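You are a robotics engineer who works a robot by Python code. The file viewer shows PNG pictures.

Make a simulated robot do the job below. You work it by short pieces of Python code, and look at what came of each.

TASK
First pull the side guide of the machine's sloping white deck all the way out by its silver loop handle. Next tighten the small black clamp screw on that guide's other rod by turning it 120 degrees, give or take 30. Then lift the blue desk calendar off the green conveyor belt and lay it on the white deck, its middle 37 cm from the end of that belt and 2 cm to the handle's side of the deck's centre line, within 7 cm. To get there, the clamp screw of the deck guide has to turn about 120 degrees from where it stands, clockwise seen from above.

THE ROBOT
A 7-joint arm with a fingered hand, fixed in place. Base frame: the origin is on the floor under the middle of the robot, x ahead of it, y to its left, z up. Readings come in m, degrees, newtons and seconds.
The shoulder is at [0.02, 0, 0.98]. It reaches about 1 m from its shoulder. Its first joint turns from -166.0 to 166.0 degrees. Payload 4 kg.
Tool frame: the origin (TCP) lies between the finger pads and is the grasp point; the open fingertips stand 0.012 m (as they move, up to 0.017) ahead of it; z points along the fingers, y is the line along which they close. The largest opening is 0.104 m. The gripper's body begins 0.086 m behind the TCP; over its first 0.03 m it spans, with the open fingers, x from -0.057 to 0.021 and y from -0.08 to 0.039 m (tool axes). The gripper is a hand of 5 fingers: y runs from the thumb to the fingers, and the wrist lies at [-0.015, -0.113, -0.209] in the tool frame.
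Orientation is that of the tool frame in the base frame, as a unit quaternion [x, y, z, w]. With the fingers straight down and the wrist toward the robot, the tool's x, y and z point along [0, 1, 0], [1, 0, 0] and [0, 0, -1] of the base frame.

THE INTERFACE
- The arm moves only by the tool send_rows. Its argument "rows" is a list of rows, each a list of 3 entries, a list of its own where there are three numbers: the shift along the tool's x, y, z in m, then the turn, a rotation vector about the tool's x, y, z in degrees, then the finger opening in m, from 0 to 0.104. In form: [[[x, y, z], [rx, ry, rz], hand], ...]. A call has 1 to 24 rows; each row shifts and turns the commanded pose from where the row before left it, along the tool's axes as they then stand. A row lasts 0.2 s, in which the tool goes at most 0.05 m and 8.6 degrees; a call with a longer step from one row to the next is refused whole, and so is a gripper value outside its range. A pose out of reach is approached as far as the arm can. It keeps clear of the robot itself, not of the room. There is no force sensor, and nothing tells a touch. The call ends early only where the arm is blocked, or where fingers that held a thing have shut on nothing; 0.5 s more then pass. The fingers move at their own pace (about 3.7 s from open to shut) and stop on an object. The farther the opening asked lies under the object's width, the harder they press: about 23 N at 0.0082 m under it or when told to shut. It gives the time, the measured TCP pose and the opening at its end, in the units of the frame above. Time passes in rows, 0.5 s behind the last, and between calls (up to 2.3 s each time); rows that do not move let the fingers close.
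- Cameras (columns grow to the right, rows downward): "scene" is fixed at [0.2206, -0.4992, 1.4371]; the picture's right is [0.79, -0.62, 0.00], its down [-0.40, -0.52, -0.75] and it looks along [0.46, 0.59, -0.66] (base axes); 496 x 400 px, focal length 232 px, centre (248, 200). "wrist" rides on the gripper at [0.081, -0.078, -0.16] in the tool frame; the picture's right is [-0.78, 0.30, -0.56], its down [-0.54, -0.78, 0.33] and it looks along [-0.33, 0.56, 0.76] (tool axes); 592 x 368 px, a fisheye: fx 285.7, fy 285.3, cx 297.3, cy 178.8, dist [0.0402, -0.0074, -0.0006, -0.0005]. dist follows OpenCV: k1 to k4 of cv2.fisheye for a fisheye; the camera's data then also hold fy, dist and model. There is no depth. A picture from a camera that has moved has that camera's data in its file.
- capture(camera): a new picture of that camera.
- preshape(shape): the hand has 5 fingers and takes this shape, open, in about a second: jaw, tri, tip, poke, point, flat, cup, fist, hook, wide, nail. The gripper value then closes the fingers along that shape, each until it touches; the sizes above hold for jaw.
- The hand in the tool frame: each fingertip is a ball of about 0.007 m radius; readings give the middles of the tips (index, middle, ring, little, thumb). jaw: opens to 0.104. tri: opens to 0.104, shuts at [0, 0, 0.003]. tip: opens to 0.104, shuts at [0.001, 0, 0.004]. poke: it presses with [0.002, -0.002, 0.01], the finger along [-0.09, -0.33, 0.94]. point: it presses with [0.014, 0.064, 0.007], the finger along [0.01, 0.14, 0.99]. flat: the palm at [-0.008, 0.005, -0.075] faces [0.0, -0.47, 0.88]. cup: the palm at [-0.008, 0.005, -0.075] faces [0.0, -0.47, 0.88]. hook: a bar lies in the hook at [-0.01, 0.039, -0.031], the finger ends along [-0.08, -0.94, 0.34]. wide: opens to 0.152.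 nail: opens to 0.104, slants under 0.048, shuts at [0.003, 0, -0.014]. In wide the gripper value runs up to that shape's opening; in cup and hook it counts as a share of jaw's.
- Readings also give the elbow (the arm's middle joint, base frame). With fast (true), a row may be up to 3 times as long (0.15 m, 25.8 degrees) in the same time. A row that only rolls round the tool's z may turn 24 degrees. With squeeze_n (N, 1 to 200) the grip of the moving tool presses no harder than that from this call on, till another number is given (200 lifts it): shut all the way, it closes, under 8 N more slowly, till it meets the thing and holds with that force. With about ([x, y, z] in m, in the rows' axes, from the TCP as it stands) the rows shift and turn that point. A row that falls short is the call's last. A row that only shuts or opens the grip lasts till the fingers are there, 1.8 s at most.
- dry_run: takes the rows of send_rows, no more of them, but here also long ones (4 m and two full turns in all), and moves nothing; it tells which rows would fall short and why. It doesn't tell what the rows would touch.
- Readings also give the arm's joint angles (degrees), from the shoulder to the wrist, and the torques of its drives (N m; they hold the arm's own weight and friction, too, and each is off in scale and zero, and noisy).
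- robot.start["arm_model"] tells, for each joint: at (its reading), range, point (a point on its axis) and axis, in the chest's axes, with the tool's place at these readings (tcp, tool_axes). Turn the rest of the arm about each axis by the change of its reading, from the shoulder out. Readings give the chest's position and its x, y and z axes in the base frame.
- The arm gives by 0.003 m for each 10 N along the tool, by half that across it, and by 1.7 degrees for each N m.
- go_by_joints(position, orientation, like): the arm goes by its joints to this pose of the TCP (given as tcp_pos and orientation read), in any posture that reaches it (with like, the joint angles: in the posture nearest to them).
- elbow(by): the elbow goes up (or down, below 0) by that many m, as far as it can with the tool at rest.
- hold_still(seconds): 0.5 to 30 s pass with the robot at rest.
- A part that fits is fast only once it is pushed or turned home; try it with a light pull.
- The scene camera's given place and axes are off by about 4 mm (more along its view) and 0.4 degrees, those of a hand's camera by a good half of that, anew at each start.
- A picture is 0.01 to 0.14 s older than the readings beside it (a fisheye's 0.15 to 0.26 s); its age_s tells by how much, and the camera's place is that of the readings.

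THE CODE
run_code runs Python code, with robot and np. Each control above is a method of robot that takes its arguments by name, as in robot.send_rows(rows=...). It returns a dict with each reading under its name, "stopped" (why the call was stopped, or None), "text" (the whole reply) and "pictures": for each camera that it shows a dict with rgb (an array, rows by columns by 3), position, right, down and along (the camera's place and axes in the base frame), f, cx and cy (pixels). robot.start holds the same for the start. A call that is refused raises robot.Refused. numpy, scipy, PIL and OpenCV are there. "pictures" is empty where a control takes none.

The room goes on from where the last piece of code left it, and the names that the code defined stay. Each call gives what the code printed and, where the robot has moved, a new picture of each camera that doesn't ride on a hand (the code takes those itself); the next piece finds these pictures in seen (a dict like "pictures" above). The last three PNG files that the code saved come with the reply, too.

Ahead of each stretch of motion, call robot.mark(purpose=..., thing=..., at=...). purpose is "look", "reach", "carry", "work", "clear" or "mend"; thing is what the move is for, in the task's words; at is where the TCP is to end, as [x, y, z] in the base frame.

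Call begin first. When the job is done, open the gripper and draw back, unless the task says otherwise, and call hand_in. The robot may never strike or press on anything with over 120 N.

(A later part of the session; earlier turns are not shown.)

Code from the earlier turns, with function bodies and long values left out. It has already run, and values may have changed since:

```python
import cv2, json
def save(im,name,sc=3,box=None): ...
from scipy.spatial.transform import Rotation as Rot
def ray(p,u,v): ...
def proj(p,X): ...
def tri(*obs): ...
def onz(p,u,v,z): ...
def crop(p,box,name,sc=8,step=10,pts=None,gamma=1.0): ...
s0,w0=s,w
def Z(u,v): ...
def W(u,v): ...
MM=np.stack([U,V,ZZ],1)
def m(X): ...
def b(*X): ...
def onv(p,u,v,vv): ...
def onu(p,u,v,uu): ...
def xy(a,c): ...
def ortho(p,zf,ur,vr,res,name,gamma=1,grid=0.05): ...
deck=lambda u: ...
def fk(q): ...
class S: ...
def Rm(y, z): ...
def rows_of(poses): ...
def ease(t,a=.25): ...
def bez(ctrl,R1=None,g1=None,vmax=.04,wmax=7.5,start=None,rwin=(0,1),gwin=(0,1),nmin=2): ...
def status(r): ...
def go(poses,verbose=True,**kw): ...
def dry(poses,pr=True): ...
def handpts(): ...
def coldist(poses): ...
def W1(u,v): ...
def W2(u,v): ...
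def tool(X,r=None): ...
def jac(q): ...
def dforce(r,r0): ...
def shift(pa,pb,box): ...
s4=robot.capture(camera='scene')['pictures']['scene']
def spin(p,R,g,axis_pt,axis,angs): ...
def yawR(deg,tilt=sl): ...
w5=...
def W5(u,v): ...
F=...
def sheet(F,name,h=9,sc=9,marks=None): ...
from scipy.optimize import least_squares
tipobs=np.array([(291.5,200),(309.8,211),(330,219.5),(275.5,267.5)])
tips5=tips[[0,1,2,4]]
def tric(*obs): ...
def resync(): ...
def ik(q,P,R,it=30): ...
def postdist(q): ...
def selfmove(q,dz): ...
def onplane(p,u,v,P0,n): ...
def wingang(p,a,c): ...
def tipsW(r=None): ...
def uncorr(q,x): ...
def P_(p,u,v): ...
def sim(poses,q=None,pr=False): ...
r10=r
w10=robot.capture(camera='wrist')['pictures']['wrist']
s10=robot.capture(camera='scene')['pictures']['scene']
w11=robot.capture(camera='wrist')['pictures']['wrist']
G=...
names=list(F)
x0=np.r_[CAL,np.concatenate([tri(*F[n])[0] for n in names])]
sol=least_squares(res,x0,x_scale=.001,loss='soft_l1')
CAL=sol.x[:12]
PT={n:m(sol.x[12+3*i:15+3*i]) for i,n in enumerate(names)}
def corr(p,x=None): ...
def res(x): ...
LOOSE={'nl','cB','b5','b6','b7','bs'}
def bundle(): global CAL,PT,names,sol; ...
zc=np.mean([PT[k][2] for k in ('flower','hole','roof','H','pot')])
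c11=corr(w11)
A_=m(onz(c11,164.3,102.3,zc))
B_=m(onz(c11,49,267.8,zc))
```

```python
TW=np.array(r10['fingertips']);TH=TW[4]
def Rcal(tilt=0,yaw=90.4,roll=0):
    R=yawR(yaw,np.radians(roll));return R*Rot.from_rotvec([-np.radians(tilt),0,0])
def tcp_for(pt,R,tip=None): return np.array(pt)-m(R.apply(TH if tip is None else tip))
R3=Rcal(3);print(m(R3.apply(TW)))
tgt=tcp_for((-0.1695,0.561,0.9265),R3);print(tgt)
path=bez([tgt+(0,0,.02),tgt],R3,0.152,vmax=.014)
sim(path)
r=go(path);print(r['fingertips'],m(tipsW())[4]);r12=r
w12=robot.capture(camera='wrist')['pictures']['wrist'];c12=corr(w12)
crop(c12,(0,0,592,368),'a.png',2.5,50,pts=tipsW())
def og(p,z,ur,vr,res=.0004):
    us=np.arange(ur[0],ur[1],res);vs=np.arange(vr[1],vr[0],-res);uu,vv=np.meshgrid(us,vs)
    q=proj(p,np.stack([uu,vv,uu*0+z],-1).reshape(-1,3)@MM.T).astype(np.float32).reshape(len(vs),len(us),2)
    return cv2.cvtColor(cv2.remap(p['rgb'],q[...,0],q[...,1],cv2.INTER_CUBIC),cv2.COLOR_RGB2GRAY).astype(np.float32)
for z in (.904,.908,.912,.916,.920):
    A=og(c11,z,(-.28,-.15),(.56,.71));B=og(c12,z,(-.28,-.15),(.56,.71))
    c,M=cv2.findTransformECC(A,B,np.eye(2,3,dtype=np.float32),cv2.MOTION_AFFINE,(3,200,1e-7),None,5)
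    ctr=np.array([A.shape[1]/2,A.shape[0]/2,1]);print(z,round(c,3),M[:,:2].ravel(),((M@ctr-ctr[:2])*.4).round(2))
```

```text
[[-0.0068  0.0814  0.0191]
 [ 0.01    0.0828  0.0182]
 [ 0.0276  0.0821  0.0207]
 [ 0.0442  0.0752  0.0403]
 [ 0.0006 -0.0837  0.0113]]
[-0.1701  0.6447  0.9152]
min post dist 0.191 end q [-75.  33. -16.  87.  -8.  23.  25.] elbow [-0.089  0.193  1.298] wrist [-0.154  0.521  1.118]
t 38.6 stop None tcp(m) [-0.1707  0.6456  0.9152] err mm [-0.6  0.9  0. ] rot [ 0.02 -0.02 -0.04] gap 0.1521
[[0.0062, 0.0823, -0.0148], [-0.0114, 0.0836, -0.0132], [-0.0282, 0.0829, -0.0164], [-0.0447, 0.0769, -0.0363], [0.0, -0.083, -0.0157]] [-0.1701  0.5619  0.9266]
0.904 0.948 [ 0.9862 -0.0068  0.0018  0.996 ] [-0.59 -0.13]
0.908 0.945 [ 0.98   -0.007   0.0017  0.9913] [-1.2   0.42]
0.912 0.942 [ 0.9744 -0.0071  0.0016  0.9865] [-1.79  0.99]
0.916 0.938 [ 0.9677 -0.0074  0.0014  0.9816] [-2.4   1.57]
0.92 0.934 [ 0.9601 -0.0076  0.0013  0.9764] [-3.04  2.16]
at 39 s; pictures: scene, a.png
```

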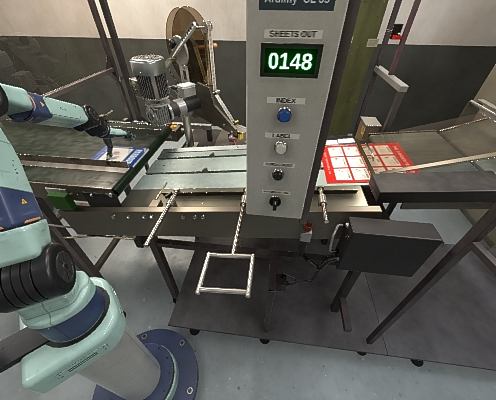

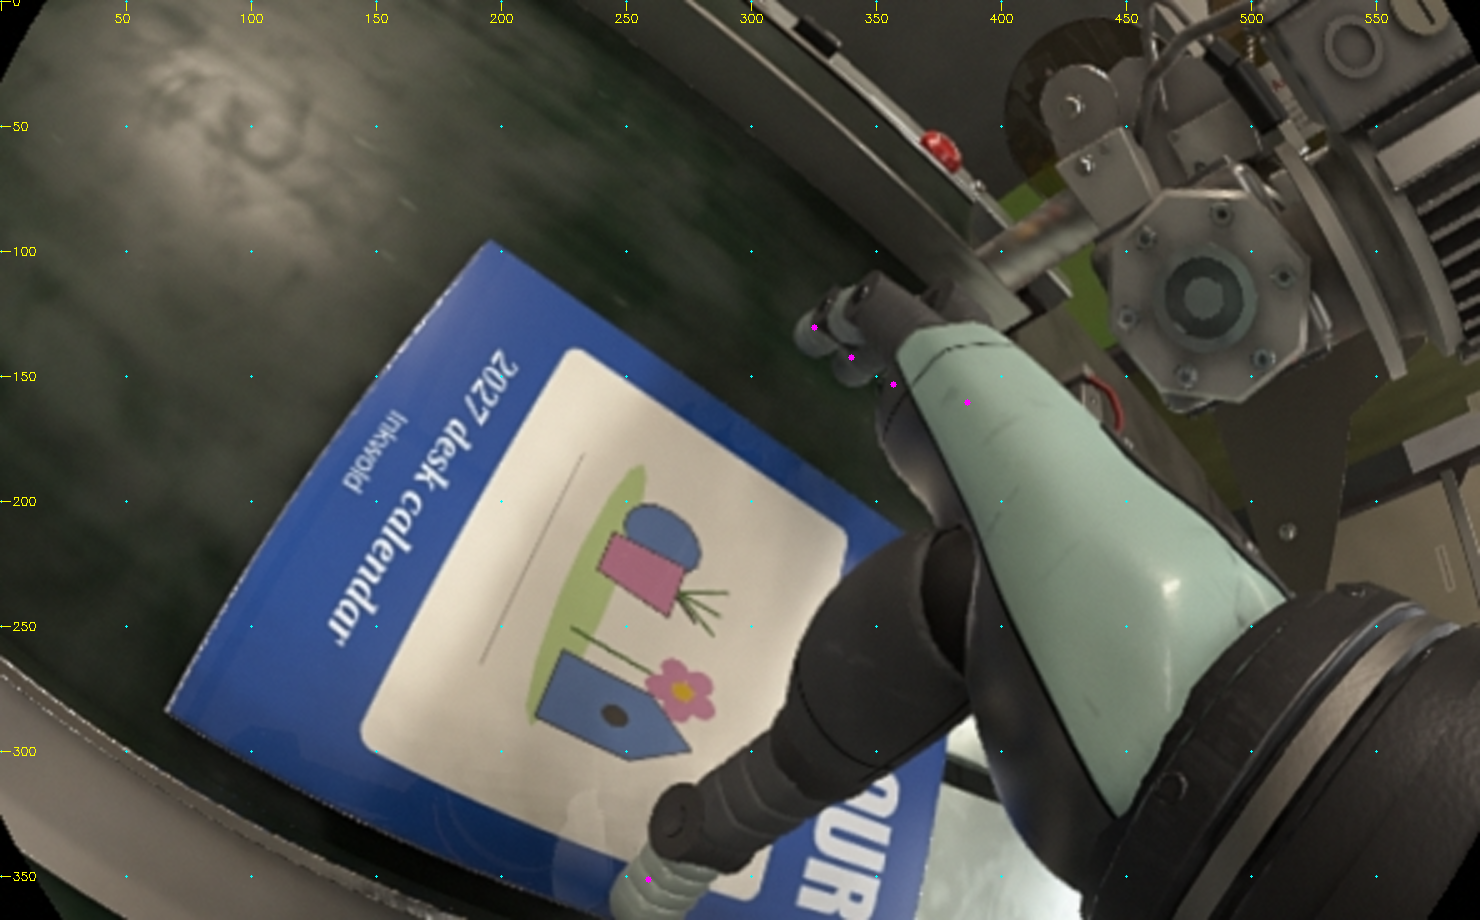

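```python
w12=robot.capture(camera='wrist')['pictures']['wrist'];c12=corr(w12)
def match(pa,pb,X,h=.008,res=.0002,guess=(0,0)):
    # pixel in pb of the cover point X (machine frame) seen in pa
    A=og(pa,X[2],(X[0]-h,X[0]+h-1e-9),(X[1]-h+1e-9,X[1]+h),res);B=og(pb,X[2],(X[0]+guess[0]-2*h,X[0]+guess[0]+2*h-1e-9),(X[1]+guess[1]-2*h+1e-9,X[1]+guess[1]+2*h),res)
    hp=lambda I:cv2.GaussianBlur(I,(0,0),2)-cv2.GaussianBlur(I,(0,0),10)
    C=cv2.matchTemplate(hp(B),hp(A),cv2.TM_CCOEFF_NORMED);j,i=np.unravel_index(C.argmax(),C.shape)
    d=np.array([guess[0]+i*res-h,guess[1]-(j*res-h),0]);return proj(pb,b(X+d))[0],d,C.max()
F['cNL']=[(w11,49,267.8)];F['t1']=[P_(w11,300,455)];F['t2']=[P_(w11,410,385)];F['t3']=[P_(w11,280,585)]
for n in ['flower','hole','roof','pot','cFL','cNL','t1','t2','t3']:
    o=[o for o in F[n] if o[0] is w11][0];X=m(onz(c11,o[1],o[2],.912));px,d,c=match(c11,c12,X)
    F[n].append((w12,*px));print(n,px,d*1000,round(c,2),tric(o,(w12,*px)))
bundle()
for n in ['flower','hole','roof','pot','H','cFL','cNL','t1','t2','t3','cFR','cNR']: print(n,PT[n],[ (proj(corr(p),b(PT[n]))[0]-(u,v)).round(1).tolist() for p,u,v in F[n]])
c11=corr(w11);c12=corr(w12)
ortho(c12,.911,(-.32,-.02),(.49,.75),.00025,'b.png',.6,.02);
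```

```text
flower [272.6773 276.1152] [-2.  -0.8  0. ] 0.92 (array([-0.165 ,  0.6131,  0.9027]), [0.0001, 0.0001])
hole [245.5687 285.6999] [-1.8 -0.6  0. ] 0.73 (array([-0.181 ,  0.5989,  0.9029]), [0.0002, 0.0002])
roof [276.2242 299.6561] [-2.4 -0.6  0. ] 0.67 (array([-0.1561,  0.5994,  0.9014]), [0.0002, 0.0002])
pot [266.7002 246.4287] [-1.8 -1.   0. ] 0.96 (array([-0.1767,  0.6302,  0.903 ]), [0.0001, 0.0001])
cFL [195.2688  94.5751] [-0.6 -1.8  0. ] 0.88 (array([-0.276 ,  0.7052,  0.9037]), [0.0, 0.0])
cNL [ 64.8932 283.8797] [-1.   0.4  0. ] 0.93 (array([-0.2757,  0.5494,  0.9037]), [0.0004, 0.0004])
t1 [149.6738 180.5476] [-0.6 -0.8  0. ] 0.97 (array([-0.2648,  0.6264,  0.9055]), [0.0, 0.0])
t2 [198.2692 149.874 ] [-0.8 -1.2  0. ] 0.97 (array([-0.2498,  0.6648,  0.9048]), [0.0, 0.0])
t3 [142.3295 241.7038] [-0.8 -0.4  0. ] 0.97 (array([-0.2497,  0.5921,  0.9056]), [0.0001, 0.0001])
[ 0.0015  0.0004 -0.0019] [-0.0926  0.0612  0.2109] [ 0.0012 -0.0007 -0.0033] [-0.2039  0.0415 -0.1304] [ 0.0069  0.0004 -0.0026 -0.0018 -0.0014 -0.002 ] 0.7161896823615834
flower [-0.1679  0.6114  0.9088] [[0.4, -0.0], [-1.5, -0.2], [0.5, 0.1]]
hole [-0.1833  0.5977  0.909 ] [[0.5, 0.1], [-1.4, -0.3], [0.6, 0.1]]
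roof [-0.1603  0.5977  0.9093] [[0.5, -0.2], [-2.1, -0.4], [0.5, 0.3]]
pot [-0.1787  0.6283  0.9082] [[0.5, 0.2], [-1.1, -0.2], [0.6, -0.0]]
H [-0.1149  0.6822  0.9129] [[-0.0, -0.4], [-0.1, 0.2]]
cFL [-0.2748  0.7018  0.9076] [[0.3, 0.2], [-0.7, 0.2], [0.4, -0.2]]
cNL [-0.2762  0.5496  0.8993] [[0.1, -0.8], [-0.0, 0.5]]
t1 [-0.2647  0.6269  0.9044] [[-0.1, -0.1], [0.0, 0.1]]
t2 [-0.2495  0.6651  0.904 ] [[-0.0, -0.1], [0.0, 0.1]]
t3 [-0.2496  0.5925  0.904 ] [[-0.0, -0.2], [0.0, 0.2]]
cFR [-0.0654  0.6986  0.912 ] [[-0.0, 0.0], [0.0, -0.0]]
cNR [-0.0672  0.551   0.9078] [[-0.3, 0.2], [0.1, -0.2]]
at 39 s; pictures: b.png
```

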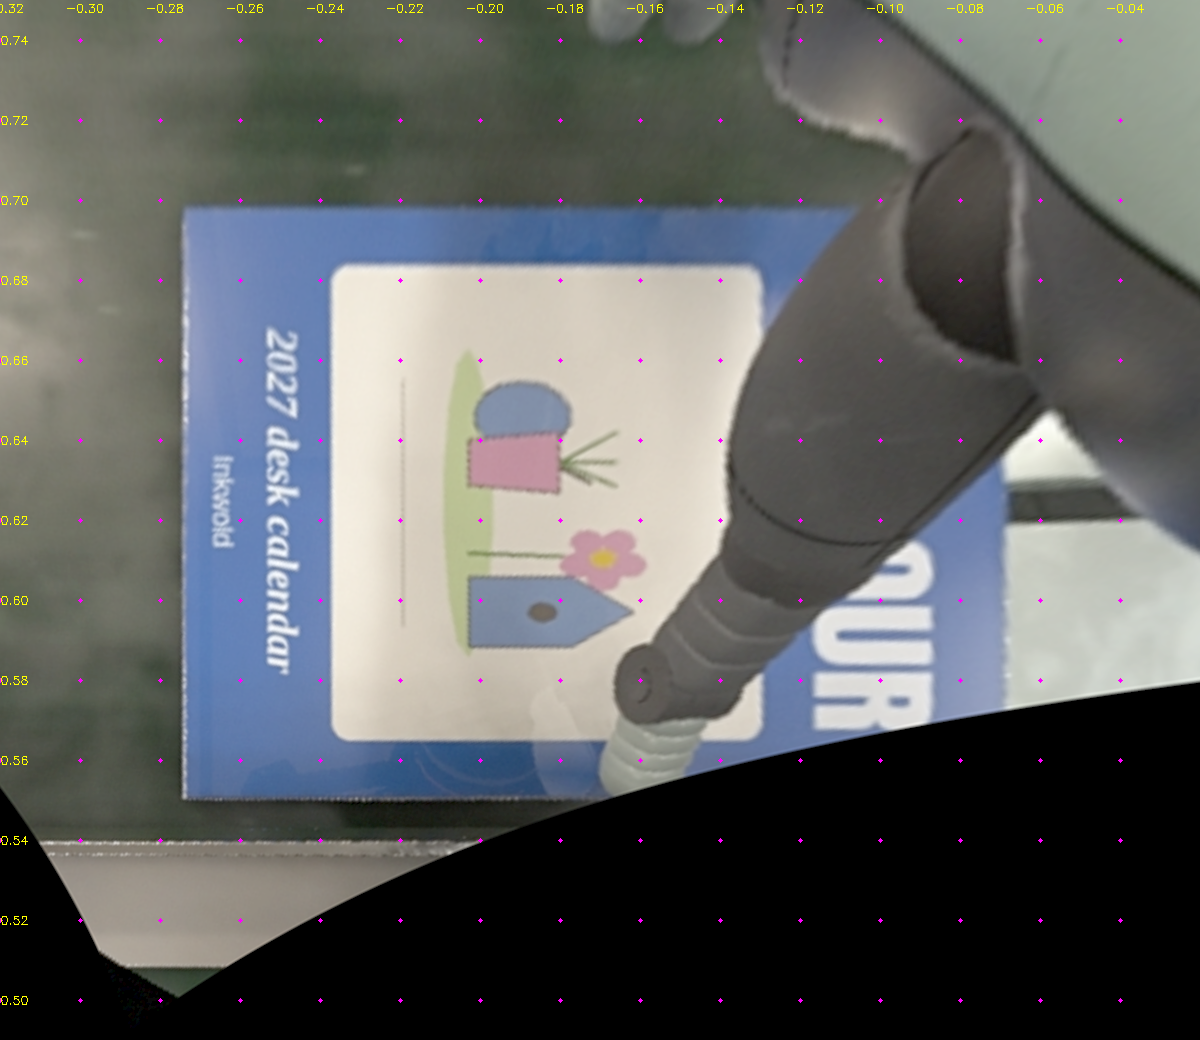

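```python
robot.mark(purpose='work',thing='blue desk calendar, slid off the belt rail to make room for the thumb',at=b(tcp_for((-0.170,0.586,0.911),R3)).tolist())
zt=0.9115
for k in range(3):
    r=go(bez([tcp_for((-0.1695,0.561,zt),R3)],R3,0.152,vmax=.008))
    th=m(tipsW())[4];print(zt,r['fingertips'][4],th,dforce(r,r12).round(1))
    if th[2]-zt>0.0025: break
    zt-=0.003
r13=r
r=go(bez([tcp_for((-0.1697,0.586,zt),R3)],R3,0.152,vmax=.008));print(r['fingertips'],m(tipsW()),dforce(r,r12).round(1));r14=r
w14=robot.capture(camera='wrist')['pictures']['wrist'];c14=corr(w14)
crop(c14,(0,0,592,368),'a.png',2.5,50,pts=tipsW())
ortho(c14,.909,(-.32,-.02),(.51,.79),.00025,'b.png',.6,.02);
```

```text
t 39.5 stop None tcp(m) [-0.1698  0.6451  0.9037] err mm [0.3 0.4 3.5] rot [ 0.45 -0.19  0.06] gap 0.1522
0.9115 [-0.0001, -0.0838, -0.0151] [-0.1692  0.5607  0.915 ] [-0.1  0.3 -3.5]
t 41.0 stop None tcp(m) [-0.1713  0.6701  0.9022] err mm [-1.   0.3  2. ] rot [ 0.7  -0.17 -0.04] gap 0.1522
[[0.0062, 0.0823, -0.0148], [-0.0114, 0.0836, -0.0132], [-0.0282, 0.0829, -0.0164], [-0.0447, 0.0769, -0.0363], [-0.0001, -0.0838, -0.0151]] [[-0.1781  0.7516  0.9203]
 [-0.1605  0.7531  0.9188]
 [-0.1437  0.7524  0.922 ]
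 [-0.1273  0.7458  0.9417]
 [-0.1706  0.5857  0.9139]] [ 0.3  1.9 -1.8]
at 41 s; pictures: scene, a.png, b.png
```

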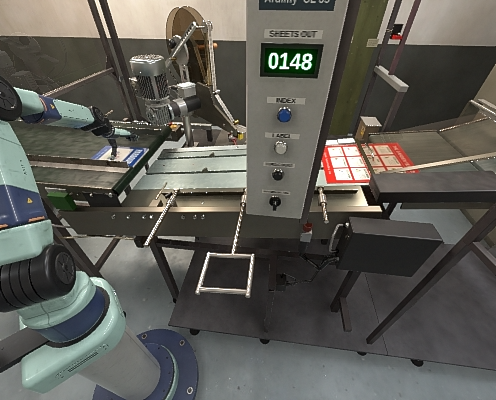

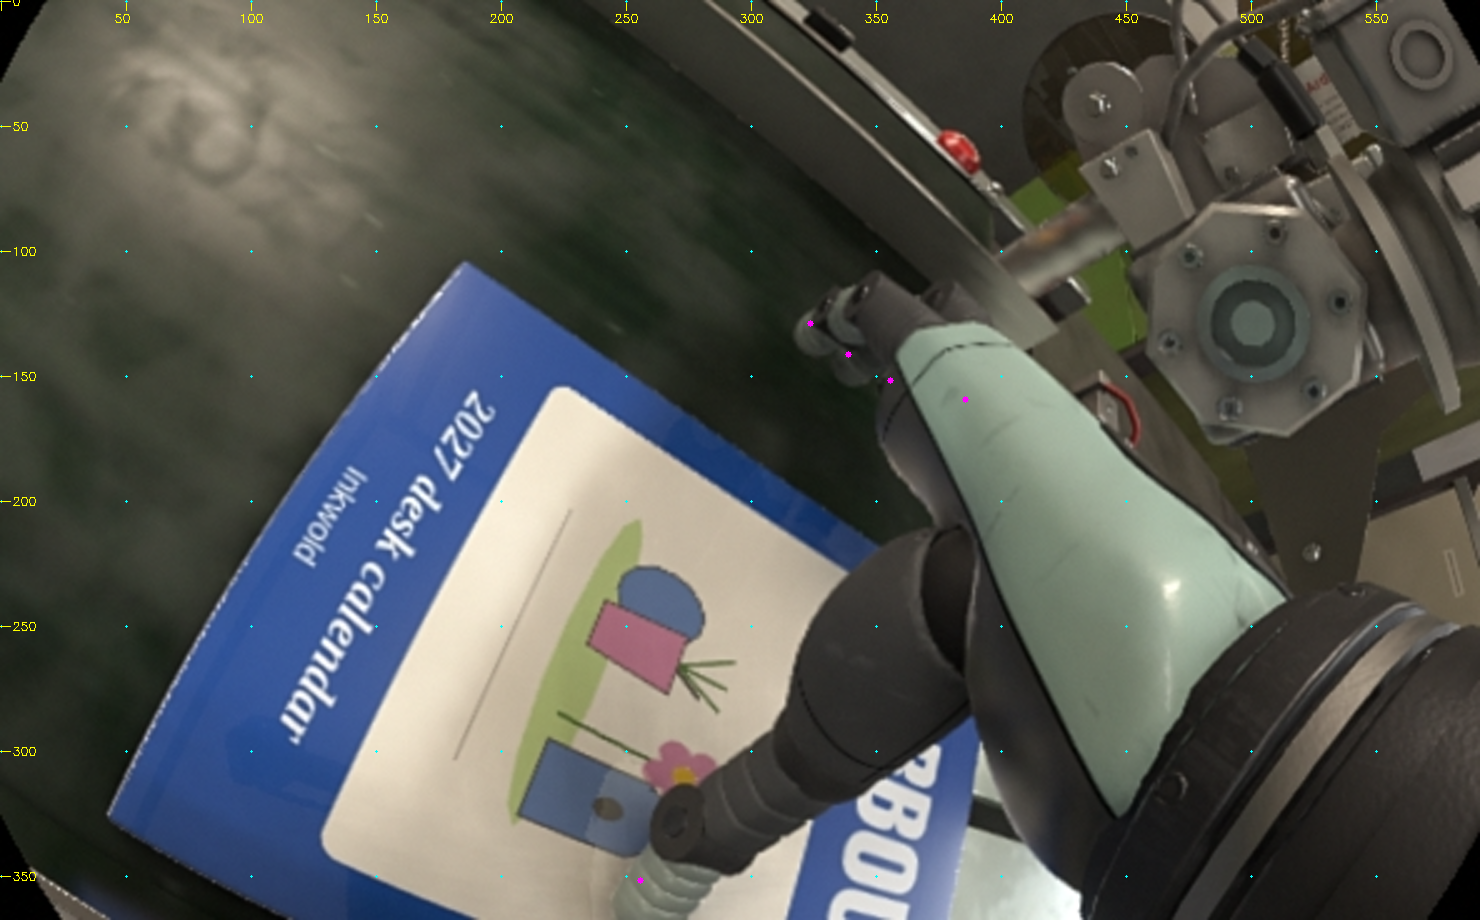

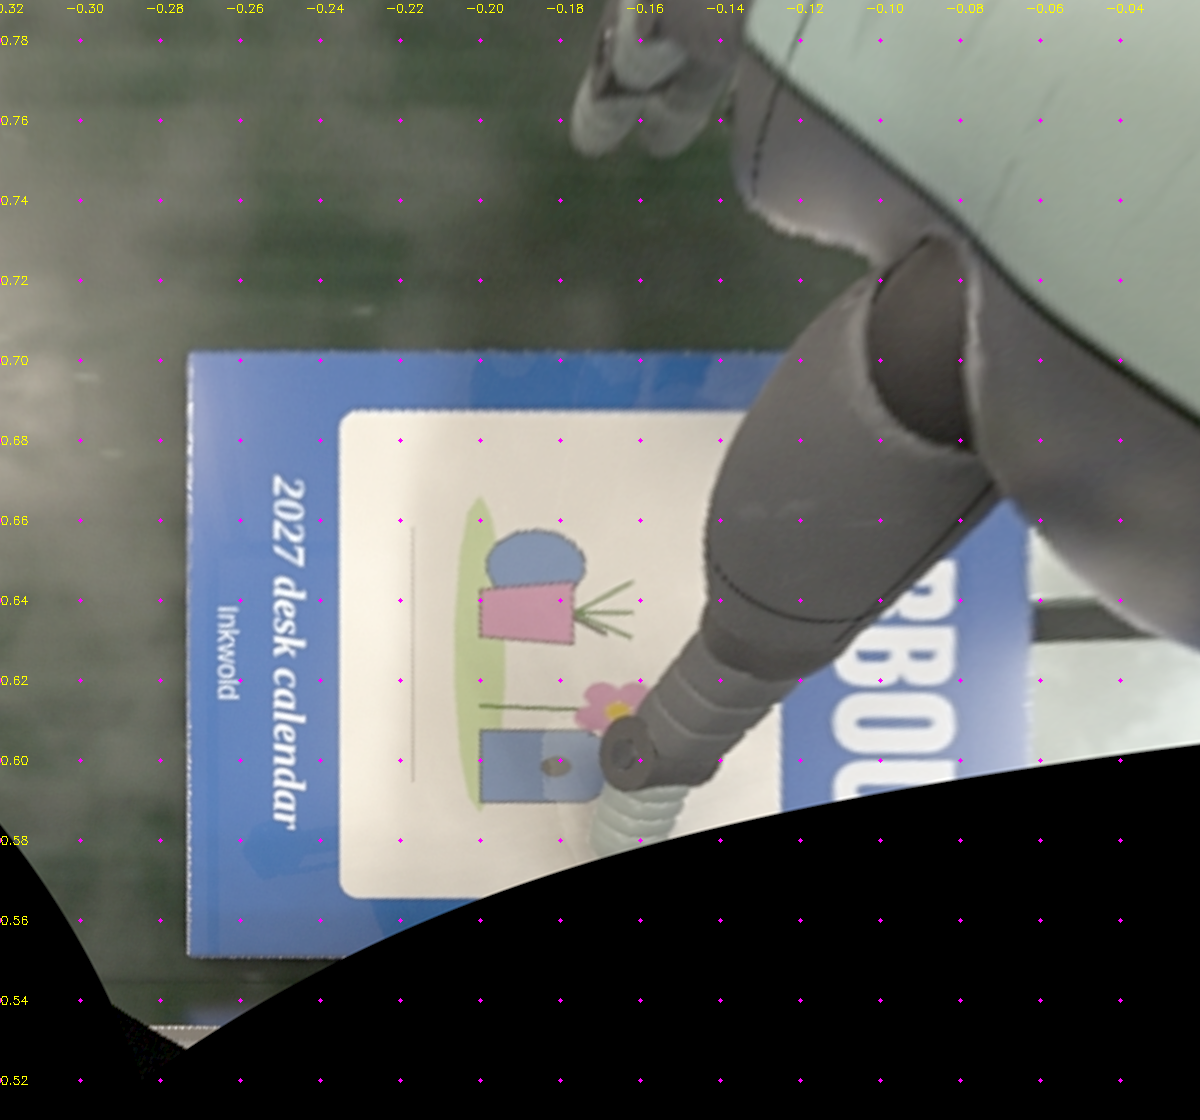

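```python
R5=Rcal(5);zt=0.904
robot.mark(purpose='work',thing='blue desk calendar, slid off the belt rail to make room for the thumb',at=b(tcp_for((-0.169,0.612,zt),R5)).tolist())
r=go(bez([tcp_for((-0.169,0.586,zt),R5)],R5,0.152,vmax=.006));print(r['fingertips'][4],m(tipsW())[[1,4]],dforce(r,r12).round(1))
if not r['stopped']:
    r=go(bez([tcp_for((-0.169,0.612,zt),R5)],R5,0.152,vmax=.008));print(r['fingertips'],m(tipsW()),dforce(r,r12).round(1))
r15=r
w15=robot.capture(camera='wrist')['pictures']['wrist'];c15=corr(w15)
crop(c15,(0,0,592,368),'a.png',2.5,50,pts=tipsW())
ortho(c15,.909,(-.32,-.02),(.51,.79),.00025,'b.png',.6,.02);
```

```text
t 41.9 stop None tcp(m) [-0.1698  0.6698  0.9034] err mm [-0.3 -0.3  7.8] rot [ 1.4  -0.01 -0.04] gap 0.1522
[-0.0001, -0.0838, -0.0151] [[-0.1591  0.7525  0.9218]
 [-0.1691  0.5852  0.9132]] [ 0.7  1.8 -7.8]
t 43.4 stop None tcp(m) [-0.1715  0.6941  0.9023] err mm [-2.  -2.   6.7] rot [ 1.62 -0.1  -0.04] gap 0.1522
[[0.0062, 0.0823, -0.0148], [-0.0114, 0.0836, -0.0132], [-0.0282, 0.0829, -0.0164], [-0.0447, 0.0769, -0.0363], [-0.0007, -0.0853, -0.0181]] [[-0.1784  0.7753  0.9219]
 [-0.1608  0.7769  0.9204]
 [-0.144   0.7761  0.9236]
 [-0.1275  0.7691  0.9432]
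 [-0.1702  0.6079  0.9153]] [ 0.3  5.6 -6.1]
at 43 s; pictures: scene, a.png, b.png
```

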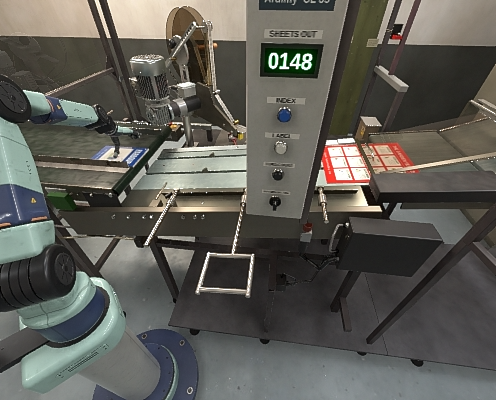

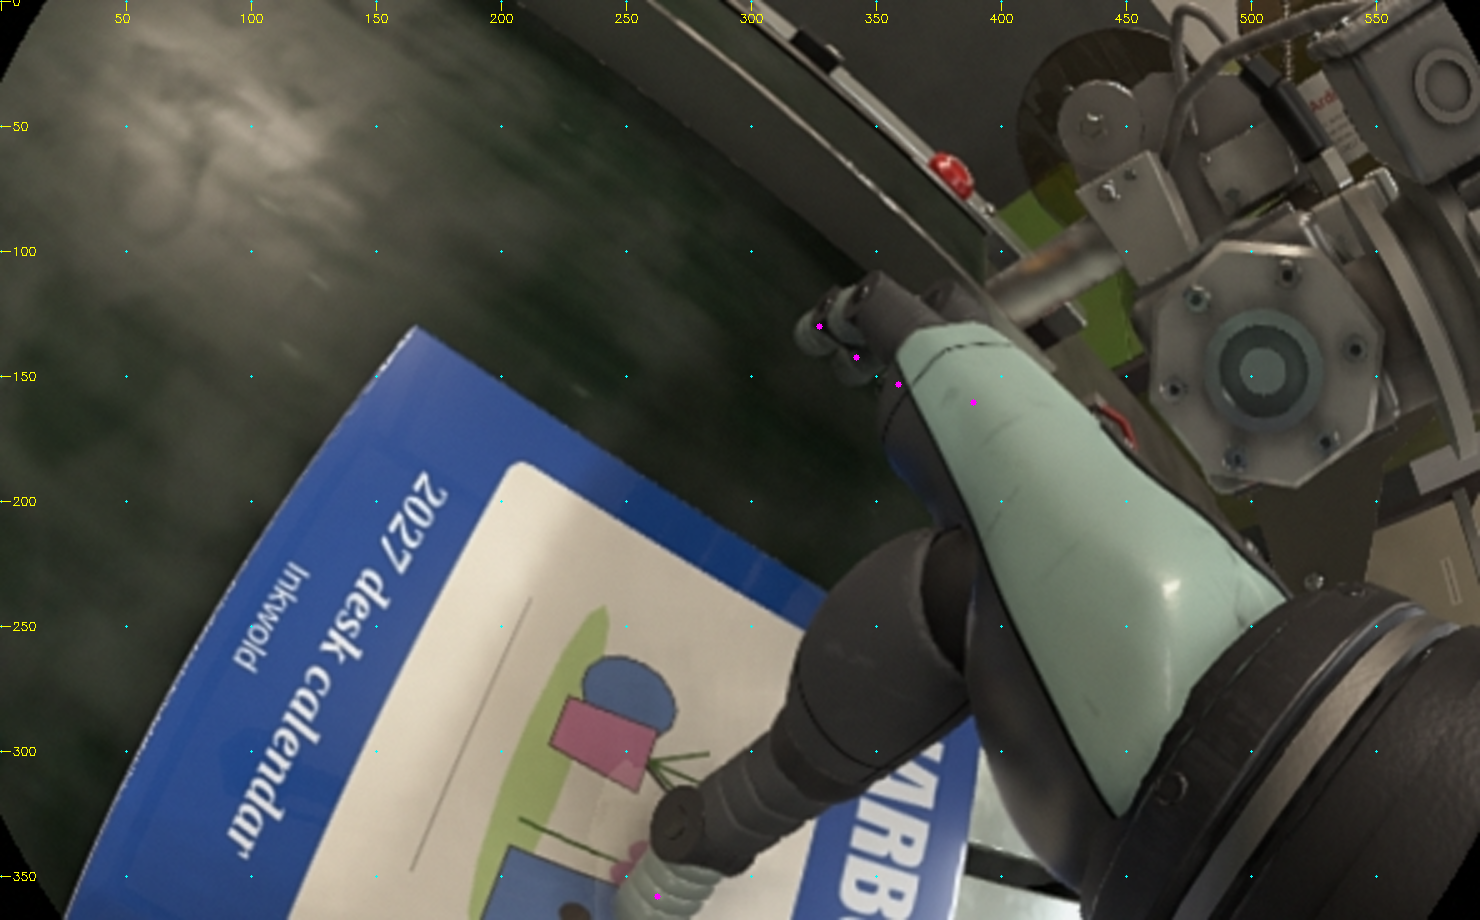

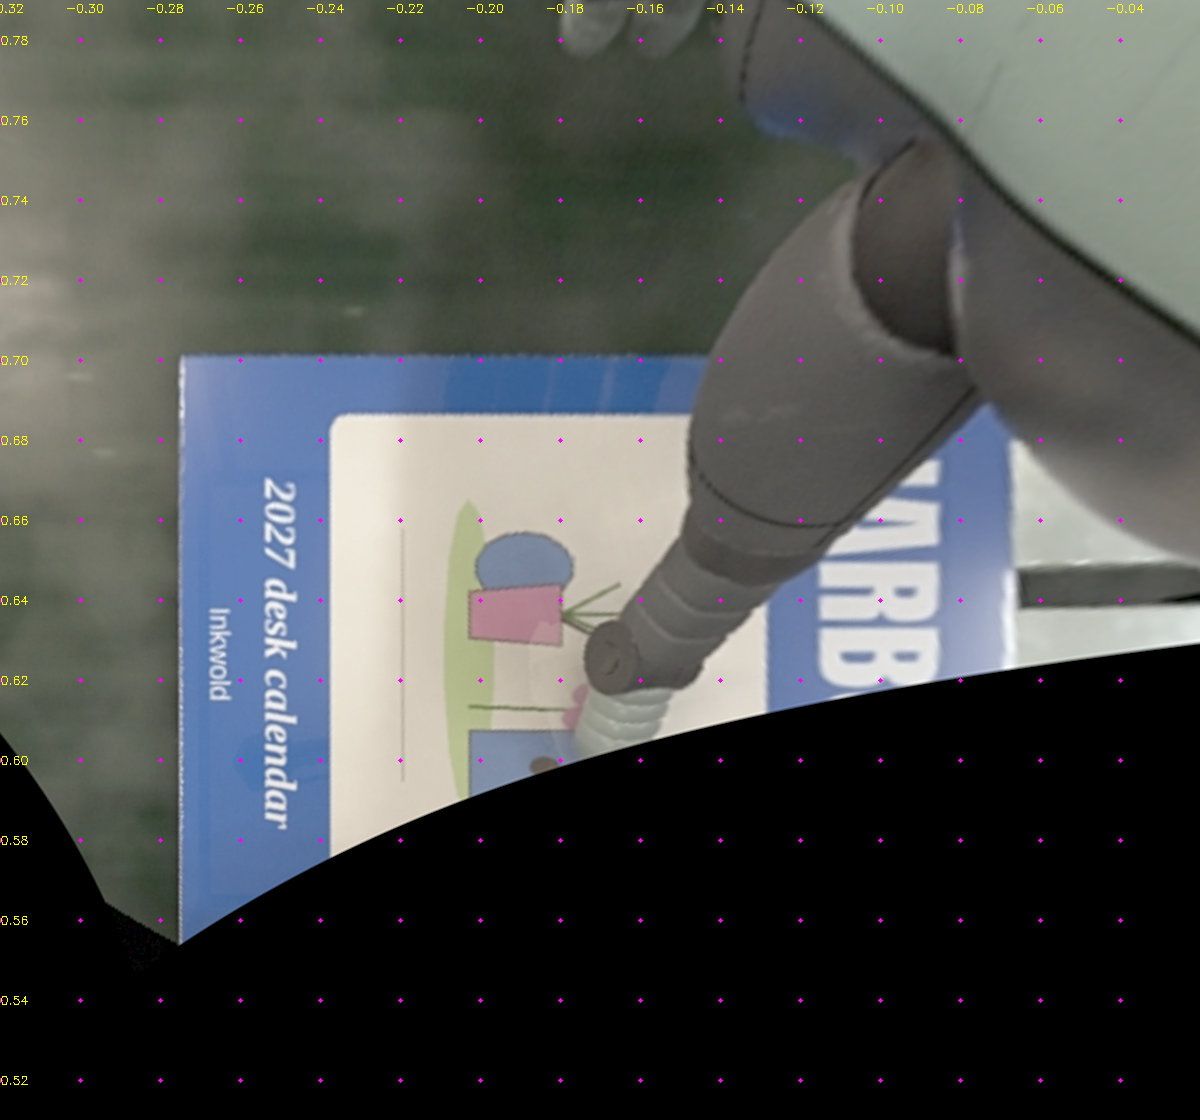

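```python
T=lambda *p,R=None: tcp_for(p,R5 if R is None else R)
p1=bez([T(-0.168,0.606,0.945),T(-0.10,0.575,0.93),T(-0.03,0.548,0.945),T(-0.048,0.5525,0.906)],R5,0.152,vmax=.022)
p2=bez([T(-0.086,0.579,0.9065)],R5,0.152,vmax=.009,start=p1[-1])
for P,R,g in p1+p2: print(m(P+R.apply(TH)).round(4))
sim(p1+p2);d_=dry(p1+p2)
if 'every row' in d_['text']:
    robot.mark(purpose='work',thing='blue desk calendar, pushed off the belt rail by its end to make room for the thumb',at=p2[-1][0].tolist())
    r=go(p1+p2);print(r['fingertips'],m(tipsW()),dforce(r,r12).round(1));r16=r
    w16=robot.capture(camera='wrist')['pictures']['wrist'];c16=corr(w16);s16=robot.capture(camera='scene')['pictures']['scene']
    crop(c16,(0,0,592,368),'a.png',2.5,50,pts=tipsW())
    ortho(c16,.909,(-.34,-.04),(.51,.79),.00025,'b.png',.6,.02);crop(corr(s16),(80,110,180,190),'c.png',12,10,gamma=.7,pts=tipsW())
```

```text
[-0.1687  0.6114  0.9076]
[-0.1648  0.6082  0.9174]
[-0.1515  0.6007  0.9271]
[-0.1337  0.592   0.9318]
[-0.1153  0.5835  0.9339]
[-0.0967  0.5752  0.9344]
[-0.078   0.567   0.9334]
[-0.0596  0.559   0.9301]
[-0.0462  0.5528  0.9203]
[-0.0466  0.5522  0.9094]
[-0.048   0.5525  0.906 ]
[-0.0501  0.5539  0.906 ]
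[-0.0561  0.5582  0.9061]
[-0.0634  0.5632  0.9062]
[-0.0706  0.5683  0.9063]
[-0.0779  0.5733  0.9064]
[-0.0839  0.5776  0.9065]
[-0.086   0.579   0.9065]
min post dist 0.196 end q [-61.  33. -10.  90.  -4.  16.  14.] elbow [-0.044  0.211  1.299] wrist [-0.071  0.532  1.097]
every row is in reach
t 47.5 stop None tcp(m) [-0.0861  0.6649  0.8992] err mm [0.5 1.8 1.1] rot [ 0.1   0.16 -0.24] gap 0.1522
[[0.0062, 0.0823, -0.0148], [-0.0114, 0.0836, -0.0132], [-0.0282, 0.0829, -0.0164], [-0.0447, 0.0769, -0.0363], [-0.0007, -0.0849, -0.0162]] [[-0.0931  0.7456  0.921 ]
 [-0.0755  0.7472  0.9195]
 [-0.0587  0.7464  0.9225]
 [-0.0421  0.7389  0.9418]
 [-0.0843  0.5789  0.9081]] [-1.5  1.2 -0.2]
at 48 s; pictures: scene, a.png, b.png, c.png
```

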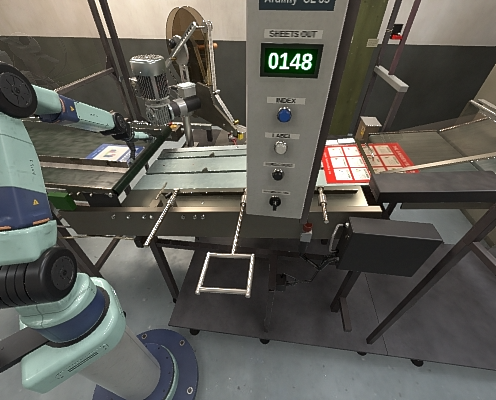

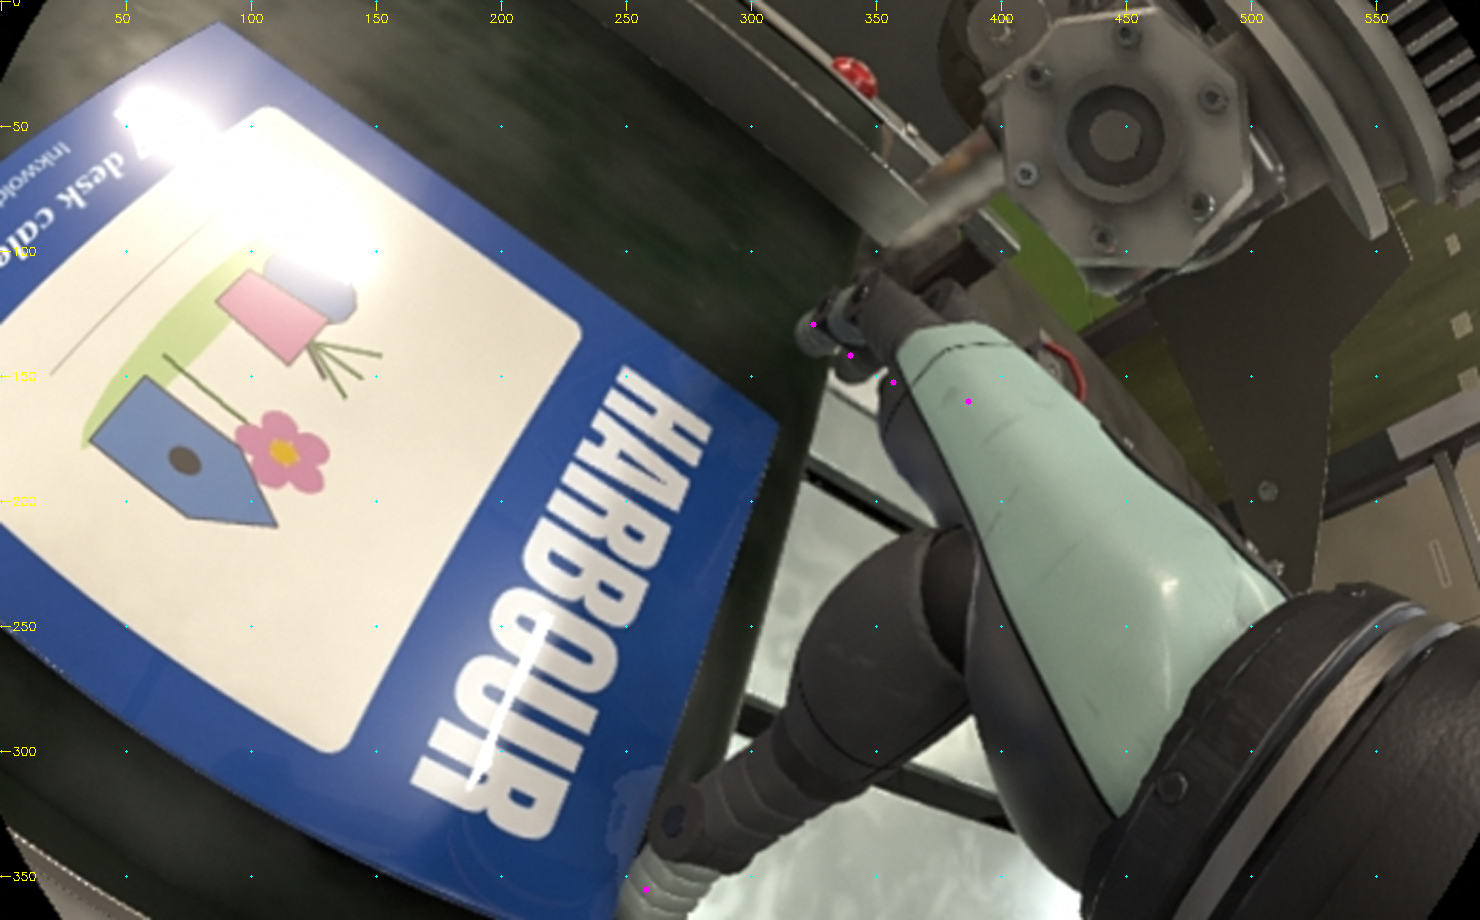

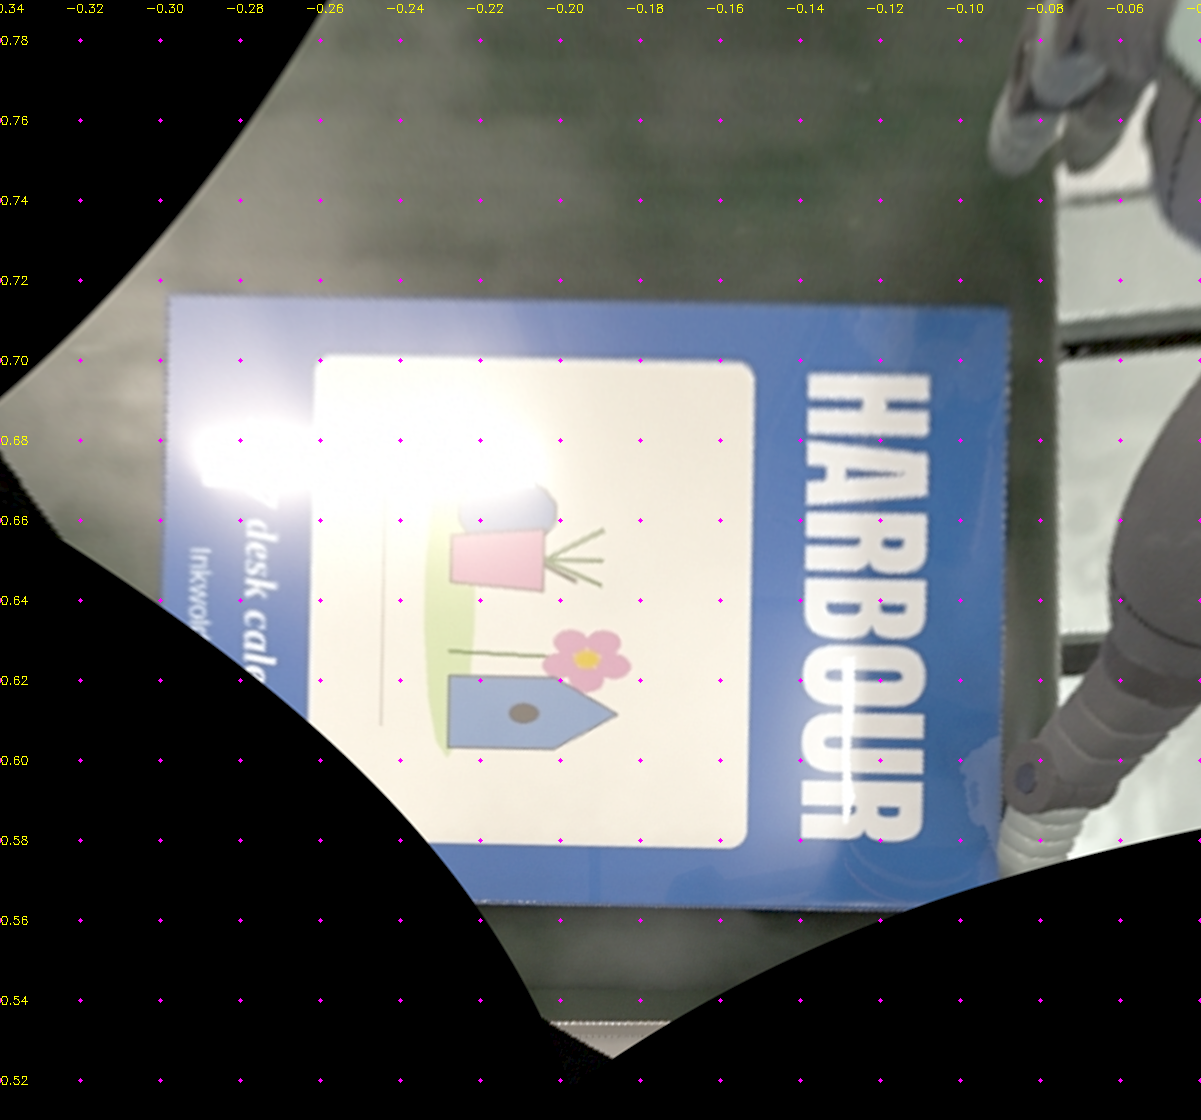

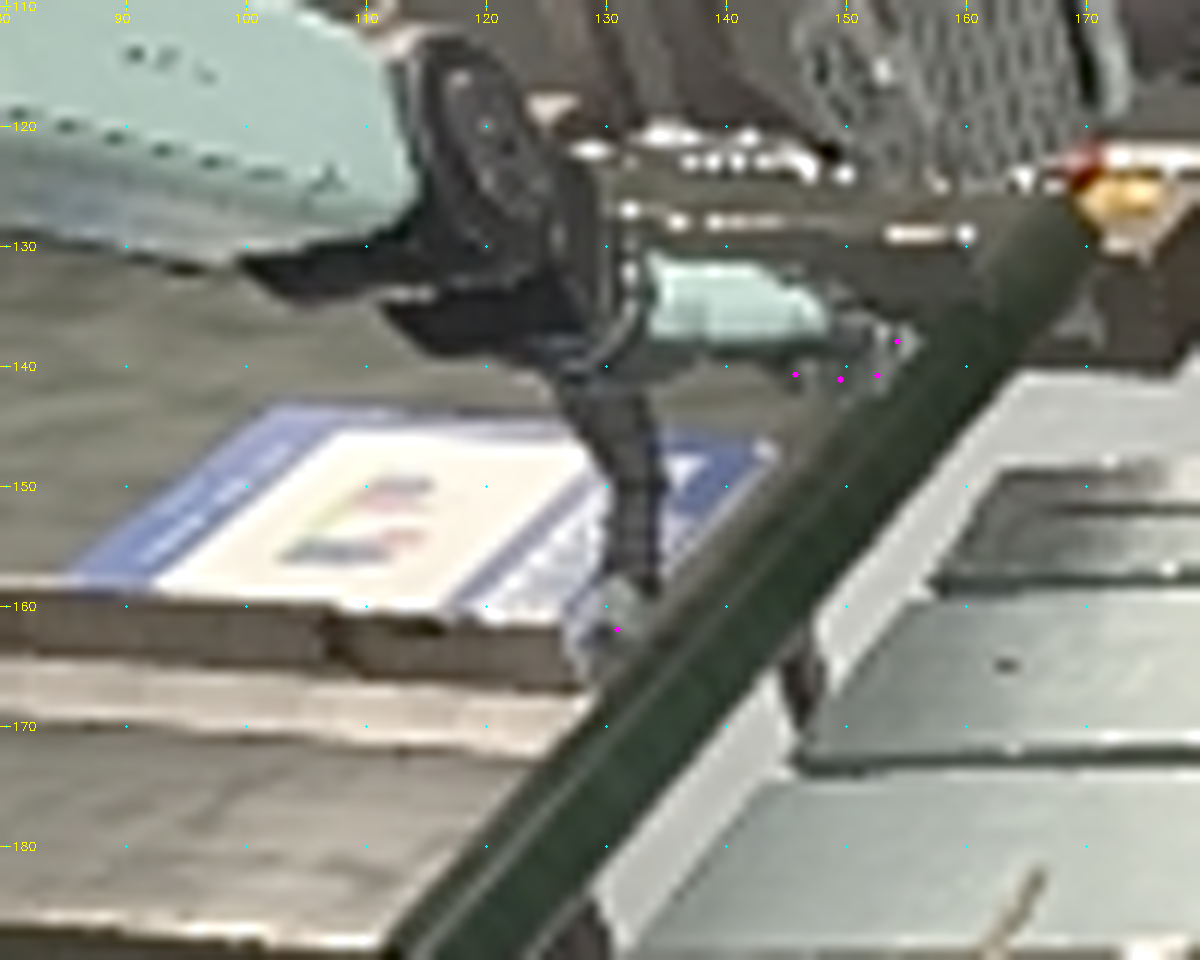

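```python
TH=np.array(r16['fingertips'][4]);YAW=89.3
R4=Rcal(5,YAW)
p1=bez([T(-0.078,0.574,0.94,R=R4),T(-0.14,0.562,0.93,R=R4),T(-0.203,0.551,0.95,R=R4),T(-0.198,0.553,0.9065,R=R4)],R4,0.152,vmax=.02)
p2=bez([T(-0.198,0.5595,0.906,R=R4)],R4,0.152,vmax=.004,start=p1[-1])
for P,R,g in p1+p2: print(m(P+R.apply(TH)).round(4))
sim(p1+p2);d_=dry(p1+p2)
if 'every row' in d_['text']:
    robot.mark(purpose='reach',thing='blue desk calendar',at=b(-0.198,0.644,0.891).tolist())
    r=go(p1+p2);print(r['fingertips'],m(tipsW()),dforce(r,r12).round(1),m(r['elbow']));r17=r
    w17=robot.capture(camera='wrist')['pictures']['wrist'];c17=corr(w17);s17=robot.capture(camera='scene')['pictures']['scene']
    crop(c17,(0,0,592,368),'a.png',2.5,50,pts=tipsW())
    ortho(c17,.909,(-.34,-.04),(.51,.79),.00025,'b.png',.6,.02);crop(corr(s17),(70,110,170,190),'c.png',12,10,gamma=.7,pts=tipsW())
```

```text
[-0.0846  0.5766  0.9106]
[-0.0881  0.5744  0.9212]
[-0.104   0.57    0.9294]
[-0.1229  0.566   0.9331]
[-0.1421  0.5622  0.9347]
[-0.1614  0.5586  0.9346]
[-0.1805  0.5553  0.9317]
[-0.1954  0.553   0.9216]
[-0.1982  0.5529  0.9104]
[-0.198   0.553   0.9065]
[-0.198   0.5548  0.9064]
[-0.198   0.5577  0.9061]
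[-0.198   0.5595  0.906 ]
min post dist 0.16 end q [-82.  36. -22.  87. -10.  20.  32.] elbow [-0.119  0.192  1.287] wrist [-0.184  0.514  1.096]
every row is in reach
t 50.7 stop None tcp(m) [-0.1981  0.6466  0.8995] err mm [-0.4  1.2  2.2] rot [ 0.26  0.26 -0.1 ] gap 0.1522
[[0.0062, 0.0823, -0.0148], [-0.0114, 0.0836, -0.0132], [-0.0282, 0.0829, -0.0164], [-0.0447, 0.0769, -0.0363], [0.0004, -0.0848, -0.0153]] [[-0.2034  0.7275  0.9211]
 [-0.1858  0.7288  0.9195]
 [-0.1689  0.7276  0.9226]
 [-0.1524  0.7198  0.9418]
 [-0.1993  0.5609  0.9077]] [ 0.6  2.9 -1.8] [-0.1181  0.1949  1.2895]
at 51 s; pictures: scene, a.png, b.png, c.png
```

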